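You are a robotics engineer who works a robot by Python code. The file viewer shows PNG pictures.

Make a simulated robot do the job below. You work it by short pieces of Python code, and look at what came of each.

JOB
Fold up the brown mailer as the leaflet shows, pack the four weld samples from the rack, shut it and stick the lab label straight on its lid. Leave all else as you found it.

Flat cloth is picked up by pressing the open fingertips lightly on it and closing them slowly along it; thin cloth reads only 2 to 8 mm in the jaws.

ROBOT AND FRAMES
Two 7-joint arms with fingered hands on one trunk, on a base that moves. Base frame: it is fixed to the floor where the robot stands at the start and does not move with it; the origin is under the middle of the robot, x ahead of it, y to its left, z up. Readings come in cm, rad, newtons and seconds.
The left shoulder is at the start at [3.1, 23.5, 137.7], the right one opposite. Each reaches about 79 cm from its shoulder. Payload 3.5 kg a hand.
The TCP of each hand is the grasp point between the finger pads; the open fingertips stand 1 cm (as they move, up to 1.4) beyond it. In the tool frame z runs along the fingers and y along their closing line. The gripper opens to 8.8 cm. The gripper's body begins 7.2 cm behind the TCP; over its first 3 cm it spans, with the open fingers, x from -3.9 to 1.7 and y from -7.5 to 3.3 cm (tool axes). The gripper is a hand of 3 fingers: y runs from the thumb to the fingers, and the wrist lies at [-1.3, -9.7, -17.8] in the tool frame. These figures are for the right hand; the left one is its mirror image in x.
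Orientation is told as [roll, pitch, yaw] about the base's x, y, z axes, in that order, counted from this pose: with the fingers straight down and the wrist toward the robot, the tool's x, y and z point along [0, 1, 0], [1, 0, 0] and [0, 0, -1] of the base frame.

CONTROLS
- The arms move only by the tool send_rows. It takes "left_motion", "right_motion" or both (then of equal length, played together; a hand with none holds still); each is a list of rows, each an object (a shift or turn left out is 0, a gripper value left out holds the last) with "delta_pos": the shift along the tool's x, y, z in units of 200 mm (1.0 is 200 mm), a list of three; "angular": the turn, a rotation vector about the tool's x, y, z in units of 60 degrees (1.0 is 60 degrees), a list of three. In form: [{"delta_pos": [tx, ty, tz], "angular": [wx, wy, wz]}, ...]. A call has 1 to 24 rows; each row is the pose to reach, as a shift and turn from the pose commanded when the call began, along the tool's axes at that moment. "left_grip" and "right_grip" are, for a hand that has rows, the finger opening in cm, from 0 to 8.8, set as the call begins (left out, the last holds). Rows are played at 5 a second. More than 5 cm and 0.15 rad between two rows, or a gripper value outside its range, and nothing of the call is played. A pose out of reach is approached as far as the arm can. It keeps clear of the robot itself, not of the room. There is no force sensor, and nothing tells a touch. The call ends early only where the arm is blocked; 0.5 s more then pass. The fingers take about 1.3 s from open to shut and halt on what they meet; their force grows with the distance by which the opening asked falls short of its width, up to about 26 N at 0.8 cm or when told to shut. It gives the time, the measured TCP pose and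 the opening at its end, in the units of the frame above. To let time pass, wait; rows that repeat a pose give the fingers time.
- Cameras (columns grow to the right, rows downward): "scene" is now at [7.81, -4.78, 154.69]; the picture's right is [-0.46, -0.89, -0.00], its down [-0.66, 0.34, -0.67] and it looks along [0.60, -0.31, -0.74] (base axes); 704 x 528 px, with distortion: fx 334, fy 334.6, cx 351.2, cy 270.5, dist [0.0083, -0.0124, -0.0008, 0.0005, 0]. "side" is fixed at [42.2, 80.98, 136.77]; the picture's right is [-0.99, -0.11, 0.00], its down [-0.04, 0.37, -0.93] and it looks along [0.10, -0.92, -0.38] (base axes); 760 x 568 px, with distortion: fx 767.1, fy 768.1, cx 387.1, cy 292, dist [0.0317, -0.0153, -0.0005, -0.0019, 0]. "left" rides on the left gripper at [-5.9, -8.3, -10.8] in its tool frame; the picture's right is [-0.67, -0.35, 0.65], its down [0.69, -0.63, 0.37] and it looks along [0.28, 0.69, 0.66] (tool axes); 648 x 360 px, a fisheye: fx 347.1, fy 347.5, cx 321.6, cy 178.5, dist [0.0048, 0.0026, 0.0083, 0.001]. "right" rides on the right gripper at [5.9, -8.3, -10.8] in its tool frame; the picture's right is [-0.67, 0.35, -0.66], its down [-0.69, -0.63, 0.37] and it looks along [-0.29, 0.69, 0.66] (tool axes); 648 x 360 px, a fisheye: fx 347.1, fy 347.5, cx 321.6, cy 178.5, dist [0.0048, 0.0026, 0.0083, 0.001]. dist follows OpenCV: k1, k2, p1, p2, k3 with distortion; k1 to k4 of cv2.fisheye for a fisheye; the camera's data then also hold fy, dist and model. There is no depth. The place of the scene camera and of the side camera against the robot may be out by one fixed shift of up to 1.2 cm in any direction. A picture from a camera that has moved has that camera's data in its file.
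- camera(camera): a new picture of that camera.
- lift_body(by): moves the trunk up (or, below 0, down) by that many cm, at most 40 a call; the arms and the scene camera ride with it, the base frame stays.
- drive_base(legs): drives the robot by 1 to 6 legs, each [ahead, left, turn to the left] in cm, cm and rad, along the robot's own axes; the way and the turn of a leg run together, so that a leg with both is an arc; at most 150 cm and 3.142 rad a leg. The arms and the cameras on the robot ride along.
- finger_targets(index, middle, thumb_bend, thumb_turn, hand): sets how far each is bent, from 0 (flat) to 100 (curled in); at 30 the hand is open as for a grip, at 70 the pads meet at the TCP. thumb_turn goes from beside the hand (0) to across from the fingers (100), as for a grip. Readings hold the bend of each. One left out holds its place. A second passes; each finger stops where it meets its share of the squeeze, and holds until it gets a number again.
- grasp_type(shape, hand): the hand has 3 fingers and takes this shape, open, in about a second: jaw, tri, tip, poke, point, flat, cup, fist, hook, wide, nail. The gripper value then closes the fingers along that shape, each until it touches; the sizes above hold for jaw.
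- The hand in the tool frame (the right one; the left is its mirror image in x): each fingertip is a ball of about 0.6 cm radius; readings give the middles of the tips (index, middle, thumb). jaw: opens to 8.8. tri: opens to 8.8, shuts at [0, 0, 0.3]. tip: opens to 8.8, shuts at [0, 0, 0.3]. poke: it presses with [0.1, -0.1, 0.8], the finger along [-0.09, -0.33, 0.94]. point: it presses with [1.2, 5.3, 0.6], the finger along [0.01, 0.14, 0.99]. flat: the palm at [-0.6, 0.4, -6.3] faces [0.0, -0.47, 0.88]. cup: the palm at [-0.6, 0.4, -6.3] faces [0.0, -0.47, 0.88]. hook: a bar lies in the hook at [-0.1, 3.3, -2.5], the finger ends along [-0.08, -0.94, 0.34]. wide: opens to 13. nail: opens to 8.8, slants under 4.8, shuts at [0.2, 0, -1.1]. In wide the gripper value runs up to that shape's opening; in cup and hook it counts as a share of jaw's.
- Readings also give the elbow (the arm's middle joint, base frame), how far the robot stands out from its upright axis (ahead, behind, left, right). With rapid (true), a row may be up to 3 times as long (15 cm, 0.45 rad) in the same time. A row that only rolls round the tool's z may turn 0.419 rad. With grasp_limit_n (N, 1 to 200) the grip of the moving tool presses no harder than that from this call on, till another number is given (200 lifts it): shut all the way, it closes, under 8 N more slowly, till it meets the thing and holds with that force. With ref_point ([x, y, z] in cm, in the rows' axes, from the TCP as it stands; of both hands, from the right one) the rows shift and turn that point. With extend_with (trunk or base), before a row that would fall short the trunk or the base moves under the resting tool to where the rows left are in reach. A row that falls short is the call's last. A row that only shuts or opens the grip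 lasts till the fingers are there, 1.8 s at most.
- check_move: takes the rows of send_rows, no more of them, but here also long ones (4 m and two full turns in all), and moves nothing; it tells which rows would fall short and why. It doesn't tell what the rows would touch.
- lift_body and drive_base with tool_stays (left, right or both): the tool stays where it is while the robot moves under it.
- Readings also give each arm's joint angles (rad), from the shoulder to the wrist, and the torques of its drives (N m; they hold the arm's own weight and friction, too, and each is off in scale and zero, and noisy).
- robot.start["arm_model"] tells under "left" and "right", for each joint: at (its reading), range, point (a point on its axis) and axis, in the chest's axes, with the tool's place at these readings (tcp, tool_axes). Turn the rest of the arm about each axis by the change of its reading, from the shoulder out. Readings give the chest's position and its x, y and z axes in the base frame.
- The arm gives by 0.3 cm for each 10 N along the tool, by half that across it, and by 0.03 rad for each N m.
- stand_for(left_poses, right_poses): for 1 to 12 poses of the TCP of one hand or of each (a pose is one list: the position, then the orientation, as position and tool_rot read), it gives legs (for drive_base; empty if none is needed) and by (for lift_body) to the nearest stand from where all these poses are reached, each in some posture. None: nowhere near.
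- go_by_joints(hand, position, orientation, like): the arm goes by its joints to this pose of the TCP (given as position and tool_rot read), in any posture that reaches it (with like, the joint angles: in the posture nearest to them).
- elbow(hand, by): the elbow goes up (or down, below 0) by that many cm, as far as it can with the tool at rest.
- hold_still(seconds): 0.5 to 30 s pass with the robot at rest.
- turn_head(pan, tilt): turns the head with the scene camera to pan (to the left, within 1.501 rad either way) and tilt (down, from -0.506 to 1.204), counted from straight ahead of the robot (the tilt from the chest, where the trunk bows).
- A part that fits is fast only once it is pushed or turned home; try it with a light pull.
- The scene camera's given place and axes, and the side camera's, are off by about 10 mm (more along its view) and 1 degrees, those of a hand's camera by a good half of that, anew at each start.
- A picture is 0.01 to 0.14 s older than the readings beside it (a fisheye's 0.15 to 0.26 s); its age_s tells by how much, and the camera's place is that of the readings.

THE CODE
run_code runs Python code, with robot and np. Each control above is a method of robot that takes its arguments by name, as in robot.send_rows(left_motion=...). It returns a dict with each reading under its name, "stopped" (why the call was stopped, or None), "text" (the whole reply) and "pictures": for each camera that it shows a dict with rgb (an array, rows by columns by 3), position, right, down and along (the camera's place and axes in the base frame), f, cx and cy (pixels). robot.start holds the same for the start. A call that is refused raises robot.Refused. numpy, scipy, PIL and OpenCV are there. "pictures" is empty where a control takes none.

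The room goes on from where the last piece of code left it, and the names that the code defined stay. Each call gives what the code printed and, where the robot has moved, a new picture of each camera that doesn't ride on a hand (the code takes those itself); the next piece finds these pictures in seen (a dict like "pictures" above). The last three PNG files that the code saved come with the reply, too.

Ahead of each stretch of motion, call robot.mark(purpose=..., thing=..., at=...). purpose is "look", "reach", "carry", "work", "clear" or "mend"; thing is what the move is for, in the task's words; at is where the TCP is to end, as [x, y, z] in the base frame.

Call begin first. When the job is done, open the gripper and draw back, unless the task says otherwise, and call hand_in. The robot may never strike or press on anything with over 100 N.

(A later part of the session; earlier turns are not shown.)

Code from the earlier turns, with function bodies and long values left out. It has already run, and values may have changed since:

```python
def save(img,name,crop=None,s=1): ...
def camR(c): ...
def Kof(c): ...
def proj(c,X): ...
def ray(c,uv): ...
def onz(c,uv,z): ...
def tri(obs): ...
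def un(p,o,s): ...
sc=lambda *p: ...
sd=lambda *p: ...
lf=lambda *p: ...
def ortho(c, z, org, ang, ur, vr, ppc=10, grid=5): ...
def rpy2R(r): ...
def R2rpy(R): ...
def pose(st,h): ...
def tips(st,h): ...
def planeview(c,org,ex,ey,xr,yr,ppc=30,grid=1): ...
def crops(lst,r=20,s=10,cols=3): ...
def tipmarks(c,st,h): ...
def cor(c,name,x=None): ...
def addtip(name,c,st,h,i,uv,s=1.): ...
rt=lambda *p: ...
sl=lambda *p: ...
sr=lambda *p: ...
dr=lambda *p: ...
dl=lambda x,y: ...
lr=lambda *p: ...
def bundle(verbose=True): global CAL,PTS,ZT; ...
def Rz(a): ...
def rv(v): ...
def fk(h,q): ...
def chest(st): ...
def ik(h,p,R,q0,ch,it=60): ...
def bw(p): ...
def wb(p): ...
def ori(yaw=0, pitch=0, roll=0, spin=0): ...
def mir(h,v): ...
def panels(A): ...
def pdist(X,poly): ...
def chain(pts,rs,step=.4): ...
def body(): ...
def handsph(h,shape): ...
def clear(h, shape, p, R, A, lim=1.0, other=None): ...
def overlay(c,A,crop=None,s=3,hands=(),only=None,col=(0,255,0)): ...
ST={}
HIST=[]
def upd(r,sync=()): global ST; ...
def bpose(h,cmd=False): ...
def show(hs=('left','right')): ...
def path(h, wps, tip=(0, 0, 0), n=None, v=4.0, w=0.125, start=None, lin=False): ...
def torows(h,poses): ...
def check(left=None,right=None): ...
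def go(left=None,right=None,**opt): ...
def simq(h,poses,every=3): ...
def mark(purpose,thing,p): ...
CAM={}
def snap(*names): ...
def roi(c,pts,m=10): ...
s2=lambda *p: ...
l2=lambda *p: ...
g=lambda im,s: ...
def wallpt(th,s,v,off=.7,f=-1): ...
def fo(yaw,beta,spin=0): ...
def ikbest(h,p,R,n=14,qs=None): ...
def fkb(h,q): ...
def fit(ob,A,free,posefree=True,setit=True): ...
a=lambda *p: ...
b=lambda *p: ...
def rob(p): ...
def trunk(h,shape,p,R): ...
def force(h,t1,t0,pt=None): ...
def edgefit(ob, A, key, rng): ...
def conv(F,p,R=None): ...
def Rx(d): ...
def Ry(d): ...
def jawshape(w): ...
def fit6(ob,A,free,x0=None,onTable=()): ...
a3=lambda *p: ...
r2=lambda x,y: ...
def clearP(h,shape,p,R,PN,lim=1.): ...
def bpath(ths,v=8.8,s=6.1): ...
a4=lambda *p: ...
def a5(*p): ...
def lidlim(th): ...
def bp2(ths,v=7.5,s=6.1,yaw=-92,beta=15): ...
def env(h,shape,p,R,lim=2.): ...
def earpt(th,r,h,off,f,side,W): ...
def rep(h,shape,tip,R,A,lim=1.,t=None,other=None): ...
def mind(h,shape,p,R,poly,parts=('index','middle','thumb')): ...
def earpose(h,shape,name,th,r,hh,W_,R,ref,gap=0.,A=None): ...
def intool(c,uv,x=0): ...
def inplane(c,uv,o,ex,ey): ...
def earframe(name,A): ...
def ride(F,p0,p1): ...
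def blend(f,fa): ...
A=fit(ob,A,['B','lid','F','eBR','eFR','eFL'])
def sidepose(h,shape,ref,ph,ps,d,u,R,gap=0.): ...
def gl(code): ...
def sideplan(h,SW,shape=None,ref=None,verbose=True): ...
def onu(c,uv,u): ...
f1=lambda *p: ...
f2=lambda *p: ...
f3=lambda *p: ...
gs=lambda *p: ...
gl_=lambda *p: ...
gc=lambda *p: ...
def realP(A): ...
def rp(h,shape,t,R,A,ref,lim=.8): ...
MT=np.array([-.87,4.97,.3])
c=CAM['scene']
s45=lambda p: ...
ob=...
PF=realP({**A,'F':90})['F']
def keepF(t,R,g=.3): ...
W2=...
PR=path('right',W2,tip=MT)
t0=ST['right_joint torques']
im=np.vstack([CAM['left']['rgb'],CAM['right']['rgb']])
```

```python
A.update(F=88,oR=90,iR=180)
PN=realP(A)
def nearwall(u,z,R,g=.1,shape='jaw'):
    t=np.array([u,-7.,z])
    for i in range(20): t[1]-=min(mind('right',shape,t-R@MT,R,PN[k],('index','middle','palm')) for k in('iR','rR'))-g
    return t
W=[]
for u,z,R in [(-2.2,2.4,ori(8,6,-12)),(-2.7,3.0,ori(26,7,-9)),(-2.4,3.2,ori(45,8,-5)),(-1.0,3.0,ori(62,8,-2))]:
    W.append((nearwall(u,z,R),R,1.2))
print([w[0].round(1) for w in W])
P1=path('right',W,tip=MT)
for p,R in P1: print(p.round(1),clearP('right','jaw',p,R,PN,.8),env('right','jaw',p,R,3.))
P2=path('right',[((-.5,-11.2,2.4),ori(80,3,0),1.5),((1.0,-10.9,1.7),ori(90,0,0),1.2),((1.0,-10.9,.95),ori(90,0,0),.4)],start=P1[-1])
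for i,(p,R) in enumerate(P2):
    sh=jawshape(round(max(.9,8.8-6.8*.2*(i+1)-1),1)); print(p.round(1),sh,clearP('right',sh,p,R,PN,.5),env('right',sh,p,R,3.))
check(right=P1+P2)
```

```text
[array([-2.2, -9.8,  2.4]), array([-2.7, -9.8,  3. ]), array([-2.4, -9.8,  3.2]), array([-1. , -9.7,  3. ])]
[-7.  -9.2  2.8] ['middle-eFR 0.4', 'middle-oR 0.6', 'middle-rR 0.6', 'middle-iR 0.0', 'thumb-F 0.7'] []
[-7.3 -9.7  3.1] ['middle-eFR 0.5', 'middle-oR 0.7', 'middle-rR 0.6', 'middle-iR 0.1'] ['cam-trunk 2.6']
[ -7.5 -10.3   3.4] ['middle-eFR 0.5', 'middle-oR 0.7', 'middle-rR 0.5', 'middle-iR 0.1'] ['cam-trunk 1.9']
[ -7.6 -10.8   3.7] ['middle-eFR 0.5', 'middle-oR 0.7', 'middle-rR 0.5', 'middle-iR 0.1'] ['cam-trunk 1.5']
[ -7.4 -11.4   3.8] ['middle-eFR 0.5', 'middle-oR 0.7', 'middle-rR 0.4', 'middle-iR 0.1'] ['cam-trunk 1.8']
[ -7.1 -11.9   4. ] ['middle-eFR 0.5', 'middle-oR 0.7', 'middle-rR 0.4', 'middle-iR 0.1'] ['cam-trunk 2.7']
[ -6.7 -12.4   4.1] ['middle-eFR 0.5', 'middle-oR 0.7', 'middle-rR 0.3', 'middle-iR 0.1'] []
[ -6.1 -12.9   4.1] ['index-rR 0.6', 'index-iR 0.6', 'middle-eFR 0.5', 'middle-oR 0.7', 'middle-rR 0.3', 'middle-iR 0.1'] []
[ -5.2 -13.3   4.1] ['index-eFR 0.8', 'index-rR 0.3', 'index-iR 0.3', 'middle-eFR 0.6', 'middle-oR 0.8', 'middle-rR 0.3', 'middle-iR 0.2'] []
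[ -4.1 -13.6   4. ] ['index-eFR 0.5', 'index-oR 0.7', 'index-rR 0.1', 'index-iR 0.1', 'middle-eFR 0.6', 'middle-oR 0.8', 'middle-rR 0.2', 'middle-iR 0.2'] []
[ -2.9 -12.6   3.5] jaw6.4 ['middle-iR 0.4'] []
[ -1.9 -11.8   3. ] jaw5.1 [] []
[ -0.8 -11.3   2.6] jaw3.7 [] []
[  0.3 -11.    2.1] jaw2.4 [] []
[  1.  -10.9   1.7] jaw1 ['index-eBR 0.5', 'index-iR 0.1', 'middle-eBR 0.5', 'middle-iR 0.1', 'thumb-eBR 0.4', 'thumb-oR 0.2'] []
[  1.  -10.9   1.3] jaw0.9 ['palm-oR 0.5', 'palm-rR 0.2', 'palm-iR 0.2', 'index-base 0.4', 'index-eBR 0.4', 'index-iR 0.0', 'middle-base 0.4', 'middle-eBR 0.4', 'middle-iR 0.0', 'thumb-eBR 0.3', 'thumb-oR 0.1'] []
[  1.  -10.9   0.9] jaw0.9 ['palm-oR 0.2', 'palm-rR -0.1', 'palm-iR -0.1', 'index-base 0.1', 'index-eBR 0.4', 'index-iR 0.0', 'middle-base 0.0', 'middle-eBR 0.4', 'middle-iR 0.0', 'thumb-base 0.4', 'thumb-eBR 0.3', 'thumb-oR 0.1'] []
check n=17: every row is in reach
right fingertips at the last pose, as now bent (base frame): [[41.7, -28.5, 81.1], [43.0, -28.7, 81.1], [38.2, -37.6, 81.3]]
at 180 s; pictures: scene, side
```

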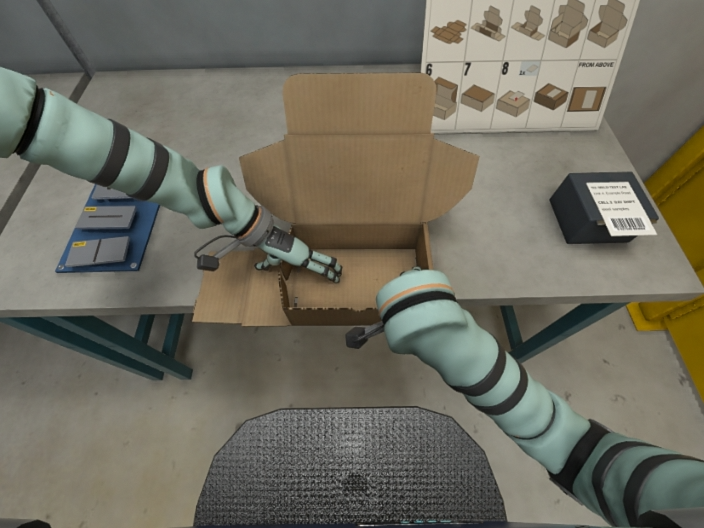

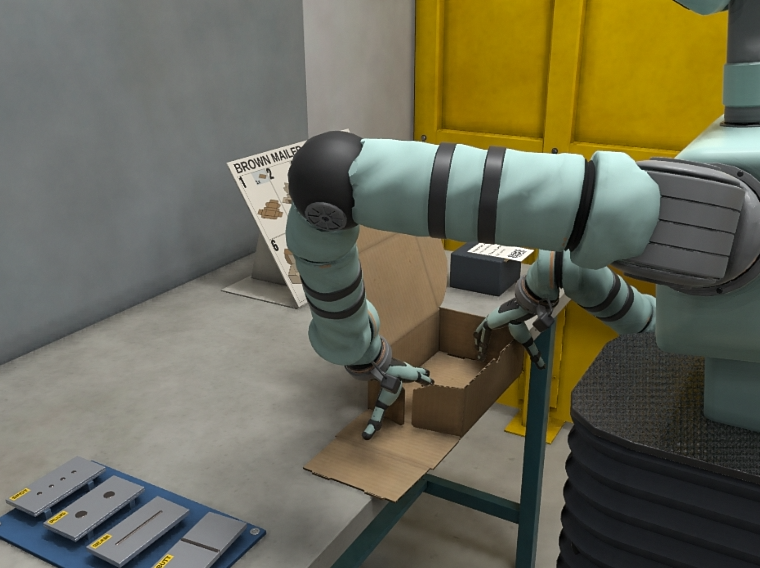

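```python
W=[(w[0]+[.3,.15,0],w[1],1.3) for w in W]
P1=path('right',W,tip=MT)
P2=path('right',[((-.5,-11.2,2.5),ori(80,2,0),1.6),((1.0,-10.9,1.8),ori(90,-4,0),1.3),((1.0,-10.9,1.05),ori(90,-4,0),.4)],start=P1[-1])
mark('work','brown mailer: press the right inner wall home',P2[-1][0])
go(right=P1)
go(right=P2,right_grip=0)
show(); snap('scene','left','right')
save(CAM['scene']['rgb'],'a.png',(230,150,500,340),4.5)
save(CAM['left']['rgb'],'b.png',(100,0,300,140),6.5)
save(CAM['right']['rgb'],'c.png',None,1.8); print(ST['right_joint torques'])
```

```text
left wide tcp [ 2.19 10.74 -0.79] err [-0.16 -0.27  0.66] 0.015 w 12.97 bend [13.0, 15.0, 0.0, 100.0]
   tips [[0.45, 3.87, 0.55], [1.87, 3.58, 0.41], [3.44, 17.75, 0.35]] tool [[-0.52, 7.09, -1.24], [0.93, 7.13, -1.09], [0.03, -7.1, -1.24]] 
   q [1.728, 0.747, -2.253, 1.689, -0.133, 0.391, 1.134] elbow [-4.12 34.83 39.91]
right jaw tcp [  1.16 -10.79   1.33] err [0.16 0.11 0.28] 0.004 w 6.57 bend [32.0, 30.0, 49.0, 99.0]
   tips [[0.65, -6.08, 1.4], [2.04, -5.77, 1.46], [1.18, -13.92, 0.74]] tool [[0.5, 4.71, 0.27], [-0.89, 5.02, 0.24], [-0.01, -3.16, 0.36]] 
   q [0.595, 0.826, -0.672, 1.847, 1.824, -1.333, -0.464] elbow [-18.6  -41.5   17.99]
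[6.06, 4.49, 2.51, 1.39, -0.09, -0.18, -0.07]
at 185 s; pictures: scene, side, a.png, b.png, c.png
```

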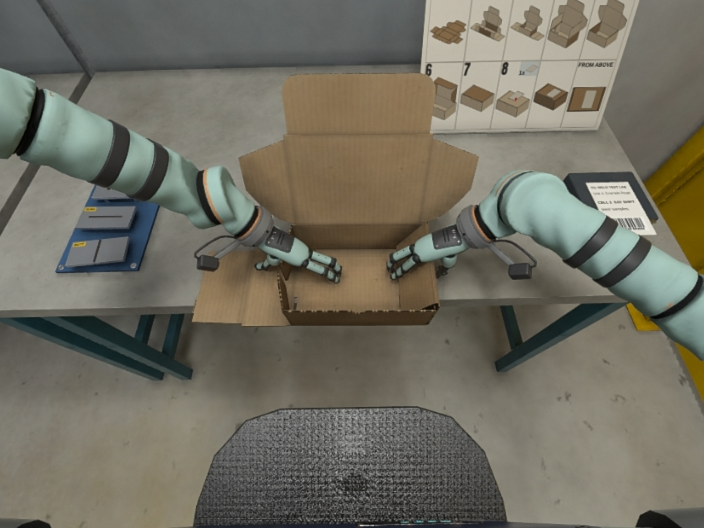

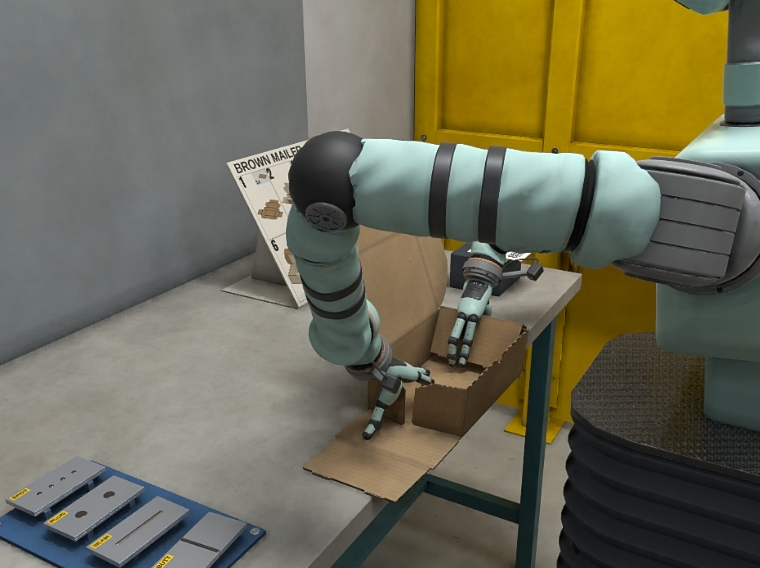

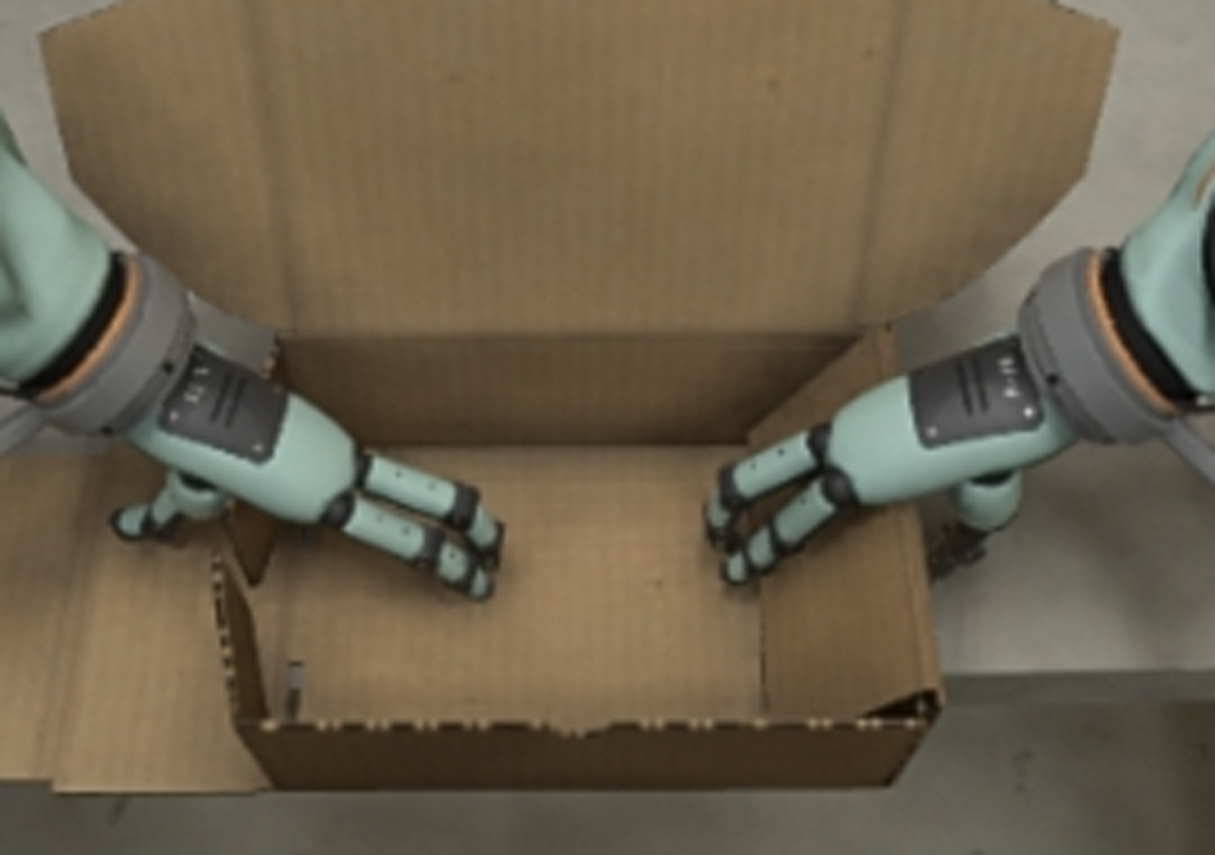

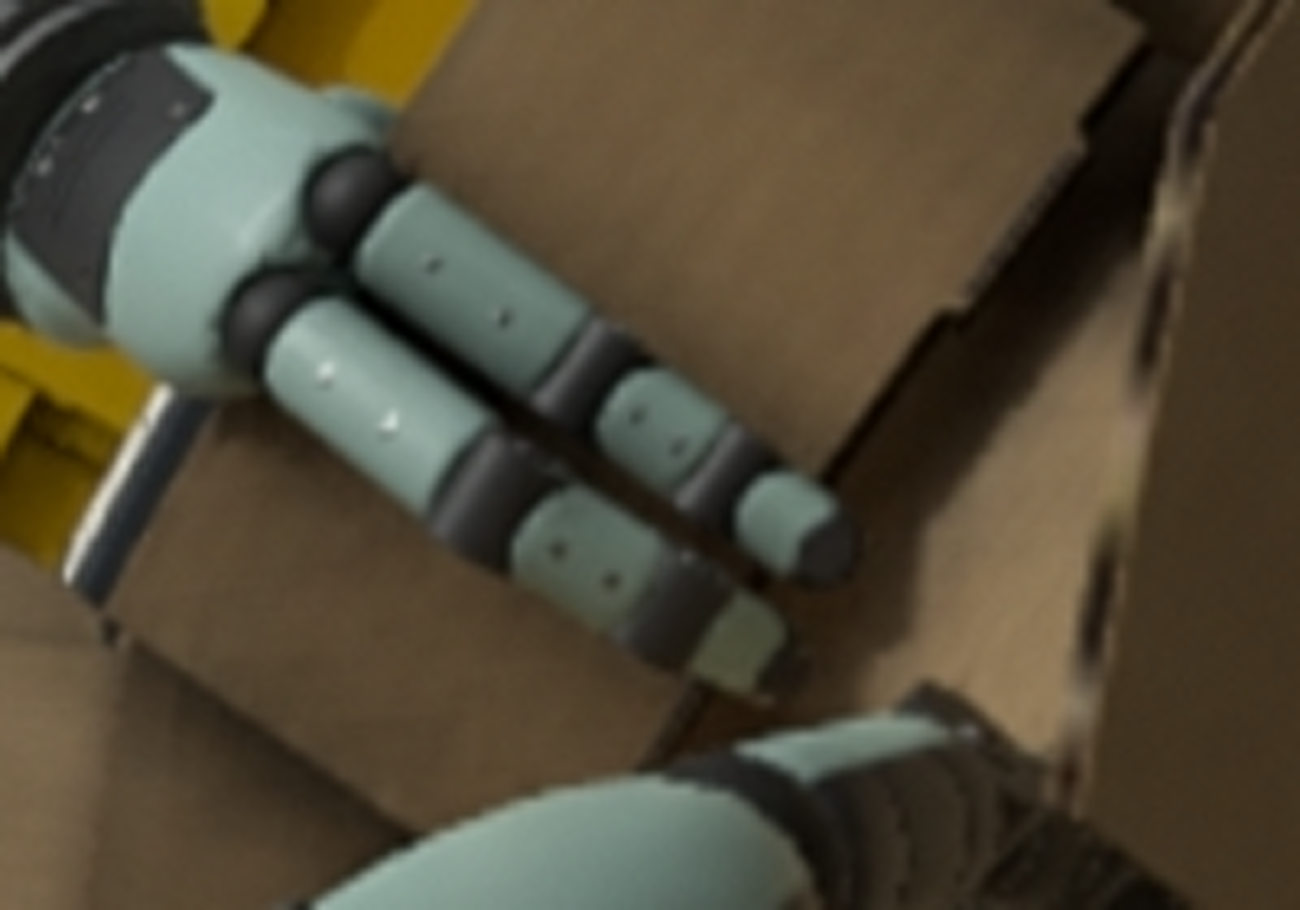

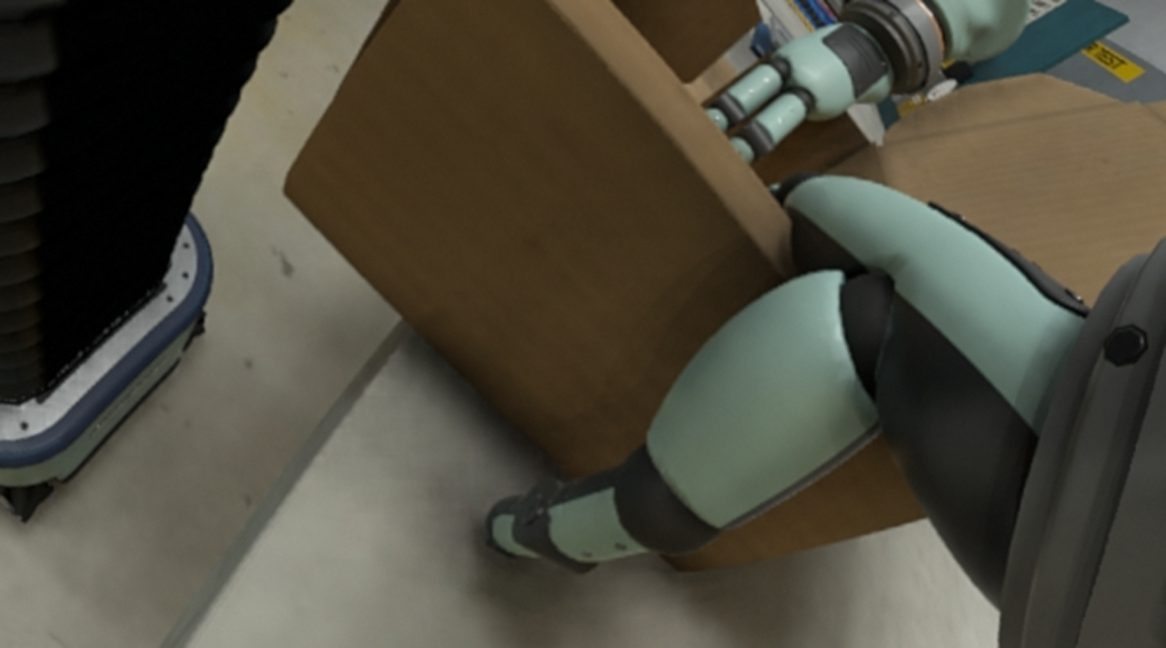

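```python
t0=ST['right_joint torques']
mark('mend','brown mailer: press the right inner wall home',(1,-10.9,1.05))
r=robot.finger_targets(index=70,middle=70,thumb_bend=68,hand='right'); upd(r)
print(r['text'][:300])
show(); print(force('right',ST['right_joint torques'],t0)); snap('scene','left','right')
save(CAM['scene']['rgb'],'a.png',(230,150,500,340),4.5)
save(CAM['left']['rgb'],'b.png',(100,0,300,140),6.5)
save(CAM['right']['rgb'],'c.png',None,1.8); print(ST['right_joint torques'])
```

```text
clock: 186.1
left_position: [49.83, -13.67, 79.53]
left_tool_rot: [0.006, -0.013, -2.155]
left_gripper_width: 12.96
left_shape: wide
left_bend: [13.0, 15.0, 0.0, 100.0]
left_fingertips: [[-0.52, 7.09, -1.24], [0.93, 7.13, -1.09], [0.03, -7.1, -1.24]]
left_joint angles: [1.728, 0.747, -2.253, 1.689, 
left wide tcp [ 2.22 10.78 -0.79] err [-0.13 -0.23  0.66] 0.014 w 12.96 bend [13.0, 15.0, 0.0, 100.0]
   tips [[0.47, 3.9, 0.54], [1.89, 3.61, 0.4], [3.47, 17.78, 0.36]] tool [[-0.52, 7.09, -1.24], [0.93, 7.13, -1.09], [0.03, -7.1, -1.24]] 
   q [1.728, 0.747, -2.253, 1.689, -0.133, 0.391, 1.134] elbow [-4.42 34.83 40.26]
right fingers tcp [  1.05 -10.74   1.25] err [0.05 0.16 0.2 ] 0.008 w 4.3 bend [32.0, 46.0, 68.0, 100.0]
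   tips [[0.51, -6.03, 1.3], [2.27, -7.78, 0.64], [0.88, -11.74, 0.84]] tool [[0.5, 4.71, 0.27], [-1.24, 2.9, 0.81], [0.18, -1.02, 0.34]] 
   q [0.6, 0.826, -0.677, 1.845, 1.824, -1.339, -0.461] elbow [-18.39 -41.36  18.21]
[-0.36  2.64 -1.22]
[5.93, 5.66, 3.43, 1.01, -0.35, -0.11, -0.08]
at 186 s; pictures: scene, side, a.png, b.png, c.png
```

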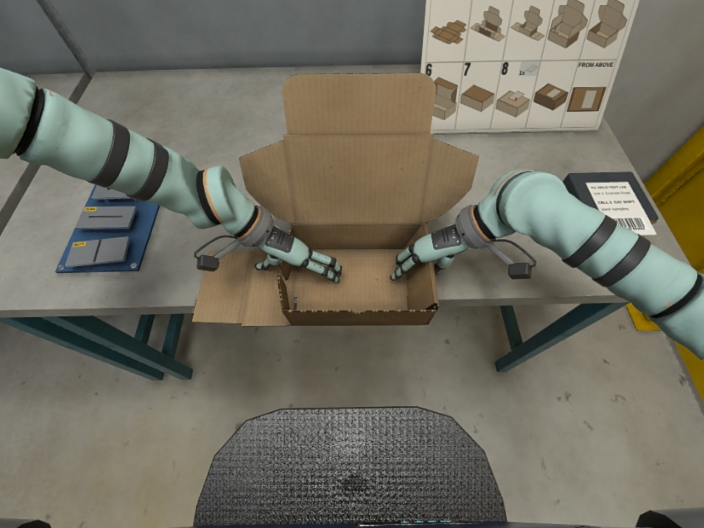

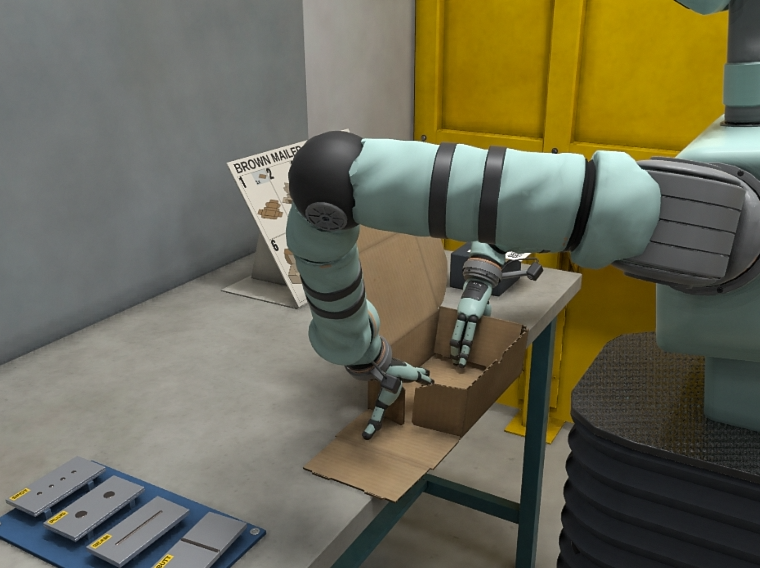

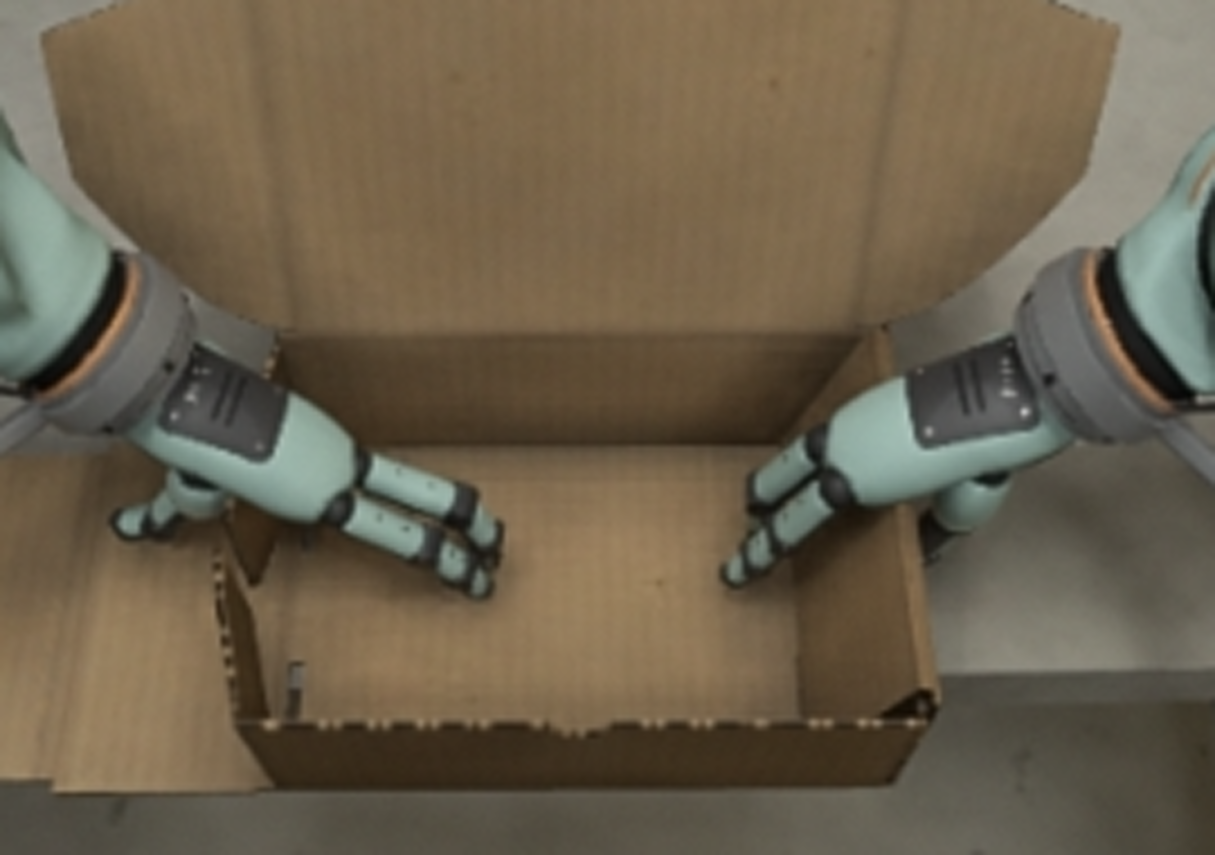

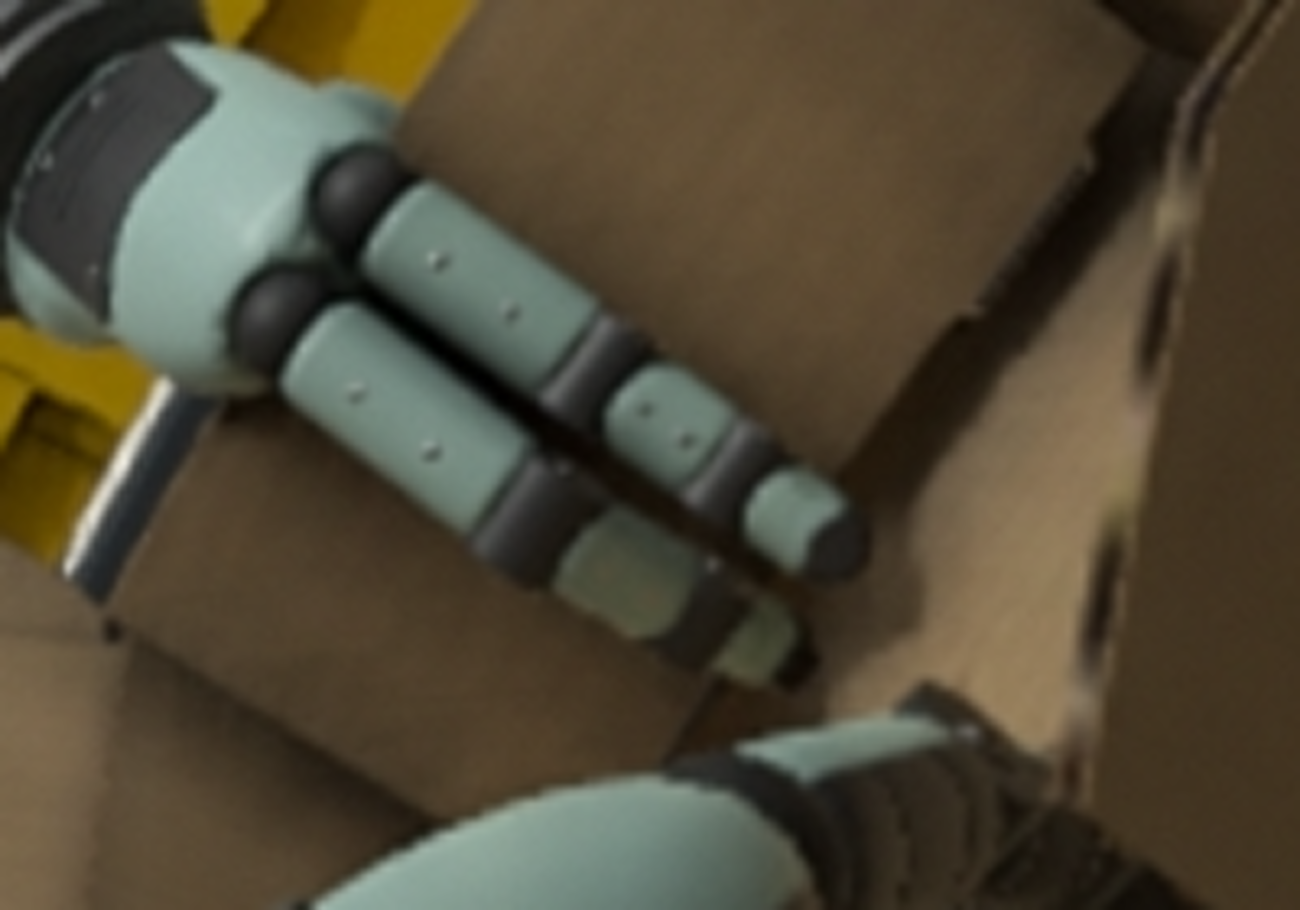

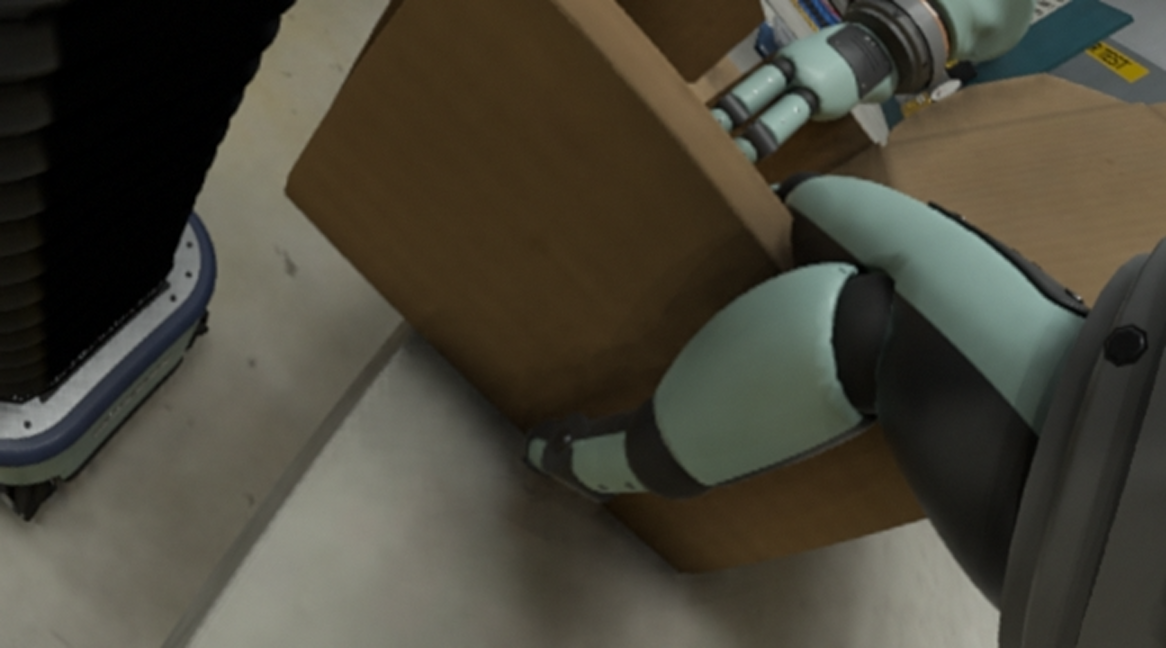

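```python
print([i for i,h in enumerate(HIST) if 'click' in h.get('text','').lower()])
PN=realP({**A,'F':90,'oR':90,'iR':180}); PF=PN['F']
for yaw,pit,rol in [(25,3,-12),(25,0,-12),(22,3,-11),(28,3,-13),(25,6,-12),(30,3,-14)]:
    R=ori(yaw,pit,rol)
    for z in (2.2,1.2):
        t=keepF((-1.5,-10.0,z),R,.25); p=t-R@MT
        print((yaw,pit,rol),t.round(1),'thumb',(p+R@[.48,-2.75,-6.2]).round(1),'palm',(p+R@[-1.4,1.5,-6]).round(1),(p+R@[-.6,.4,-6.3]).round(1),'idx z %.1f'%(p+R@[.5,4.9,.2])[2],[s for s in clearP('right','jaw',p,R,PN,.5) if 'eFR' not in s and 'eBR' not in s],env('right','jaw',p,R,3))
```

```text
[]
(25, 3, -12) [ -0.8 -10.    2.2] thumb [ -8.7 -10.7   8.7] palm [ -4.  -10.6   8.6] [ -5.4 -10.3   8.8] idx z 2.0 ['middle-oR 0.5', 'middle-rR 0.1', 'middle-iR -0.1', 'thumb-F 0.3', 'thumb-oR 0.3'] ['cam-trunk 2.1']
(25, 3, -12) [ -1.4 -10.    1.2] thumb [ -9.2 -10.7   7.7] palm [ -4.6 -10.6   7.6] [ -5.9 -10.3   7.8] idx z 1.0 ['palm-F 0.4', 'palm-oR 0.4', 'palm-rR -0.1', 'palm-iR -0.1', 'index-base 0.4', 'middle-oR 0.5', 'middle-rR -0.1', 'middle-iR -0.1', 'thumb-F 0.3', 'thumb-oR 0.5'] ['cam-trunk 1.5']
(25, 0, -12) [ -0.7 -10.    2.2] thumb [ -8.9 -10.8   8.3] palm [ -4.2 -10.7   8.5] [ -5.6 -10.4   8.6] idx z 2.0 ['middle-oR 0.5', 'middle-rR 0.0', 'middle-iR -0.1', 'thumb-F 0.3', 'thumb-oR 0.3'] ['cam-trunk 1.7']
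(25, 0, -12) [ -1.3 -10.    1.2] thumb [ -9.4 -10.8   7.3] palm [ -4.7 -10.7   7.5] [ -6.1 -10.4   7.6] idx z 1.0 ['palm-F 0.1', 'palm-oR 0.1', 'palm-rR -0.3', 'palm-iR -0.3', 'index-base 0.4', 'middle-oR 0.3', 'middle-rR -0.2', 'middle-iR -0.2', 'thumb-F 0.3', 'thumb-oR 0.5'] ['cam-trunk 1.2']
(22, 3, -11) [ -0.8 -10.    2.2] thumb [ -8.6 -10.4   8.7] palm [ -4.  -10.5   8.7] [ -5.3 -10.2   8.9] idx z 2.0 ['middle-oR 0.5', 'middle-rR 0.1', 'middle-iR -0.1', 'thumb-F 0.3', 'thumb-oR 0.4'] ['cam-trunk 2.3']
(22, 3, -11) [ -1.4 -10.    1.2] thumb [ -9.2 -10.4   7.7] palm [ -4.6 -10.5   7.7] [ -5.9 -10.2   7.9] idx z 1.0 ['palm-F 0.5', 'palm-oR 0.4', 'palm-rR -0.1', 'palm-iR -0.1', 'index-base 0.4', 'middle-oR 0.5', 'middle-rR -0.1', 'middle-iR -0.1', 'thumb-F 0.3'] ['cam-trunk 1.7']
(28, 3, -13) [ -0.8 -10.    2.2] thumb [ -8.7 -11.    8.6] palm [ -4.  -10.7   8.6] [ -5.4 -10.4   8.8] idx z 2.0 ['middle-oR 0.5', 'middle-rR 0.2', 'middle-iR -0.1', 'thumb-F 0.3', 'thumb-oR 0.3'] ['cam-trunk 1.9']
(28, 3, -13) [ -1.4 -10.    1.2] thumb [ -9.2 -11.    7.6] palm [ -4.6 -10.7   7.6] [ -5.9 -10.4   7.8] idx z 1.0 ['palm-F 0.3', 'palm-oR 0.3', 'palm-rR -0.1', 'palm-iR -0.1', 'index-base 0.4', 'middle-oR 0.5', 'middle-rR -0.1', 'middle-iR -0.1', 'thumb-F 0.3', 'thumb-oR 0.4'] ['cam-trunk 1.4']
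(25, 6, -12) [ -0.9 -10.    2.2] thumb [ -8.4 -10.6   9.1] palm [ -3.8 -10.5   8.8] [ -5.1 -10.2   9. ] idx z 2.0 ['middle-oR 0.5', 'middle-rR 0.3', 'middle-iR -0.1', 'thumb-F 0.3', 'thumb-oR 0.3'] ['cam-trunk 2.5']
(25, 6, -12) [ -1.5 -10.    1.2] thumb [ -9.  -10.6   8.1] palm [ -4.4 -10.5   7.8] [ -5.7 -10.2   8. ] idx z 1.0 ['palm-rR 0.1', 'palm-iR 0.1', 'index-base 0.4', 'middle-oR 0.5', 'middle-rR 0.1', 'middle-iR -0.1', 'thumb-F 0.2', 'thumb-oR 0.5'] ['cam-trunk 1.9']
(30, 3, -14) [ -0.8 -10.    2.2] thumb [ -8.7 -11.2   8.6] palm [ -4.1 -10.7   8.6] [ -5.4 -10.5   8.8] idx z 2.0 ['middle-oR 0.5', 'middle-rR 0.2', 'middle-iR -0.1', 'thumb-F 0.3', 'thumb-oR 0.3'] ['cam-trunk 1.9']
(30, 3, -14) [ -1.4 -10.    1.2] thumb [ -9.2 -11.2   7.6] palm [ -4.6 -10.7   7.6] [ -6.  -10.5   7.8] idx z 1.0 ['palm-F 0.1', 'palm-oR 0.3', 'palm-rR -0.1', 'palm-iR -0.1', 'index-base 0.4', 'middle-oR 0.5', 'middle-rR -0.0', 'middle-iR -0.1', 'thumb-F 0.3', 'thumb-oR 0.3'] ['cam-trunk 1.3']
at 186 s; pictures: none, as the robot has not moved
```

```python
Rd=ori(27,3,-14)
W=[((1.2,-7.2,2.5),ori(84,-1,0),1.),((-1.5,-7.55,3.0),ori(63,2,0),1.3),((-2.2,-7.55,3.2),ori(42,4,-1),1.2),((-2.0,-7.55,3.0),ori(27,5,-3),1.)]
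for t,R in [((-1,-7.55,2.7),ori(23,5,-4)),((-1,-8.8,2.4),ori(25,4,-9)),((-1,-10.15,2.1),Rd)]: W.append((keepF(t,R,.25),R,.7))
print([np.round(w[0],1) for w in W])
PR=path('right',W,tip=MT); print(len(PR))
for i,(p,R) in enumerate(PR): print(p.round(1),[s for s in clearP('right','jaw',p,R,realP({**A,'F':85,'oR':90,'iR':155}),.5) if 'eBR' not in s],env('right','jaw',p,R,2.5))
check(right=PR)
```

```text
[array([ 1.2, -7.2,  2.5]), array([-1.5, -7.6,  3. ]), array([-2.2, -7.6,  3.2]), array([-2. , -7.6,  3. ]), array([-0.6, -7.6,  2.7]), array([-0.8, -8.8,  2.4]), array([ -0.9, -10.2,   2.1])]
16
[  0.5 -11.6   2. ] ['palm-rR 0.3', 'palm-iR 0.3', 'index-rR 0.5', 'index-iR 0.4', 'middle-iR 0.4'] []
[ -0.2 -12.1   2.7] ['index-iR 0.3', 'middle-iR 0.2'] []
[ -1.5 -12.    3. ] ['index-iR 0.4', 'middle-iR 0.1'] []
[ -3.2 -11.9   3.3] ['index-iR 0.5', 'middle-iR 0.1'] []
[ -4.5 -11.6   3.5] ['middle-iR 0.1'] []
[ -5.3 -11.2   3.6] ['middle-iR 0.1'] []
[ -6.  -10.7   3.8] ['middle-iR 0.1'] []
[ -6.5 -10.2   3.8] ['middle-iR 0.1'] []
[-6.7 -9.7  3.8] ['middle-iR 0.1'] ['cam-trunk 2.8']
[-6.8 -9.1  3.7] ['middle-iR 0.1'] ['cam-trunk 2.5']
[-6.2 -8.9  3.6] ['middle-iR 0.0', 'thumb-F 0.4'] ['cam-trunk 2.9']
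[-5.5 -8.7  3.4] ['middle-iR -0.1', 'thumb-F -0.3'] []
[-5.6 -9.1  3.2] ['middle-iR -0.5', 'thumb-F -0.3', 'thumb-eFR 0.4'] []
[ -5.7 -10.1   2.9] ['index-iR -0.3', 'middle-iR -0.7', 'thumb-F -0.3', 'thumb-eFR -0.0'] ['cam-trunk 2.5']
[ -5.7 -10.8   2.7] ['index-iR -0.7', 'middle-iR -0.7', 'thumb-F -0.3', 'thumb-eFR -0.2', 'thumb-oR 0.4'] ['cam-trunk 2.1']
[ -5.7 -11.6   2.4] ['palm-rR 0.5', 'palm-iR 0.5', 'index-iR -0.8', 'middle-eFR 0.1', 'middle-oR 0.4', 'middle-rR 0.1', 'middle-iR -0.8', 'thumb-F -0.3', 'thumb-eFR -0.2', 'thumb-oR 0.3'] ['cam-trunk 1.8']
check n=16: every row is in reach
right fingertips at the last pose, as now bent (base frame): [[38.4, -30.3, 82.2], [36.7, -32.2, 82.2], [32.7, -31.0, 82.6]]
at 186 s; pictures: scene, side
```

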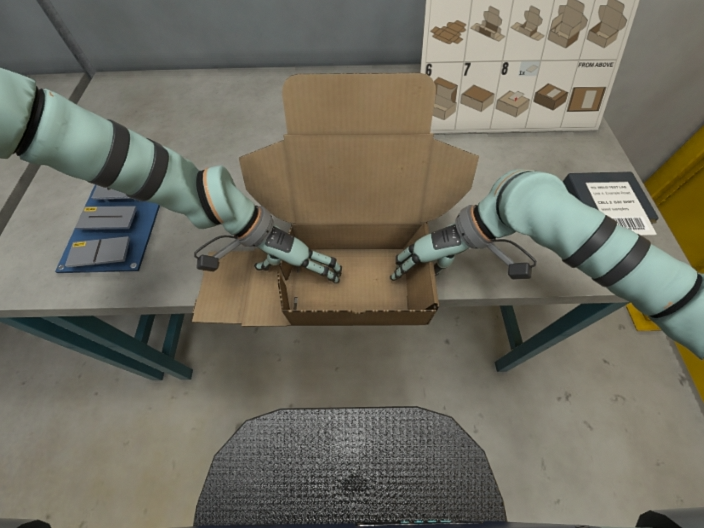

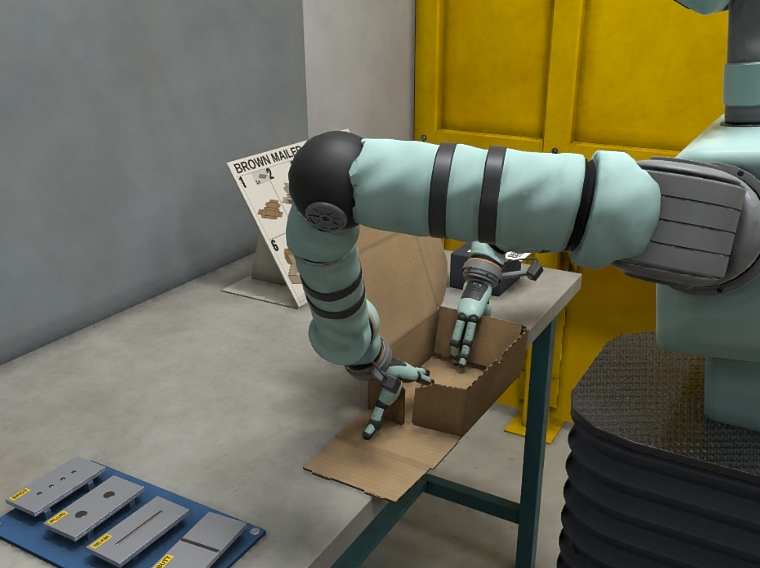

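```python
mark('mend','brown mailer: right inner wall, with the front wall held upright',PR[-1][0])
go(right=PR,right_grip=8.8)
show(); print(ST['right_joint torques']); snap('scene','left','right')
save(CAM['scene']['rgb'],'a.png',(230,150,500,340),4.5)
save(CAM['left']['rgb'],'b.png',(100,0,300,140),6.5)
save(CAM['right']['rgb'],'c.png',None,1.8)
```

```text
left wide tcp [ 2.21 10.77 -0.79] err [-0.14 -0.24  0.66] 0.018 w 12.96 bend [13.0, 15.0, 0.0, 100.0]
   tips [[0.46, 3.9, 0.55], [1.88, 3.61, 0.42], [3.46, 17.78, 0.34]] tool [[-0.52, 7.09, -1.24], [0.93, 7.13, -1.09], [0.03, -7.1, -1.24]] 
   q [1.724, 0.745, -2.251, 1.686, -0.133, 0.393, 1.133] elbow [-4.42 34.83 40.26]
right jaw tcp [ -5.53 -11.35   2.67] err [0.18 0.24 0.23] 0.004 w 8.33 bend [30.0, 30.0, 34.0, 97.0]
   tips [[-1.35, -8.74, 2.05], [-0.61, -9.77, 2.36], [-10.05, -13.69, 2.86]] tool [[0.48, 4.94, 0.26], [-0.82, 5.11, 0.25], [0.0, -5.09, 0.08]] 
   q [0.424, 0.705, -0.885, 2.416, 0.792, -2.004, 1.314] elbow [-22.93 -39.2   13.45]
[5.02, 3.47, 2.94, 2.66, -0.45, -0.41, 0.03]
at 190 s; pictures: scene, side, a.png, b.png, c.png
```

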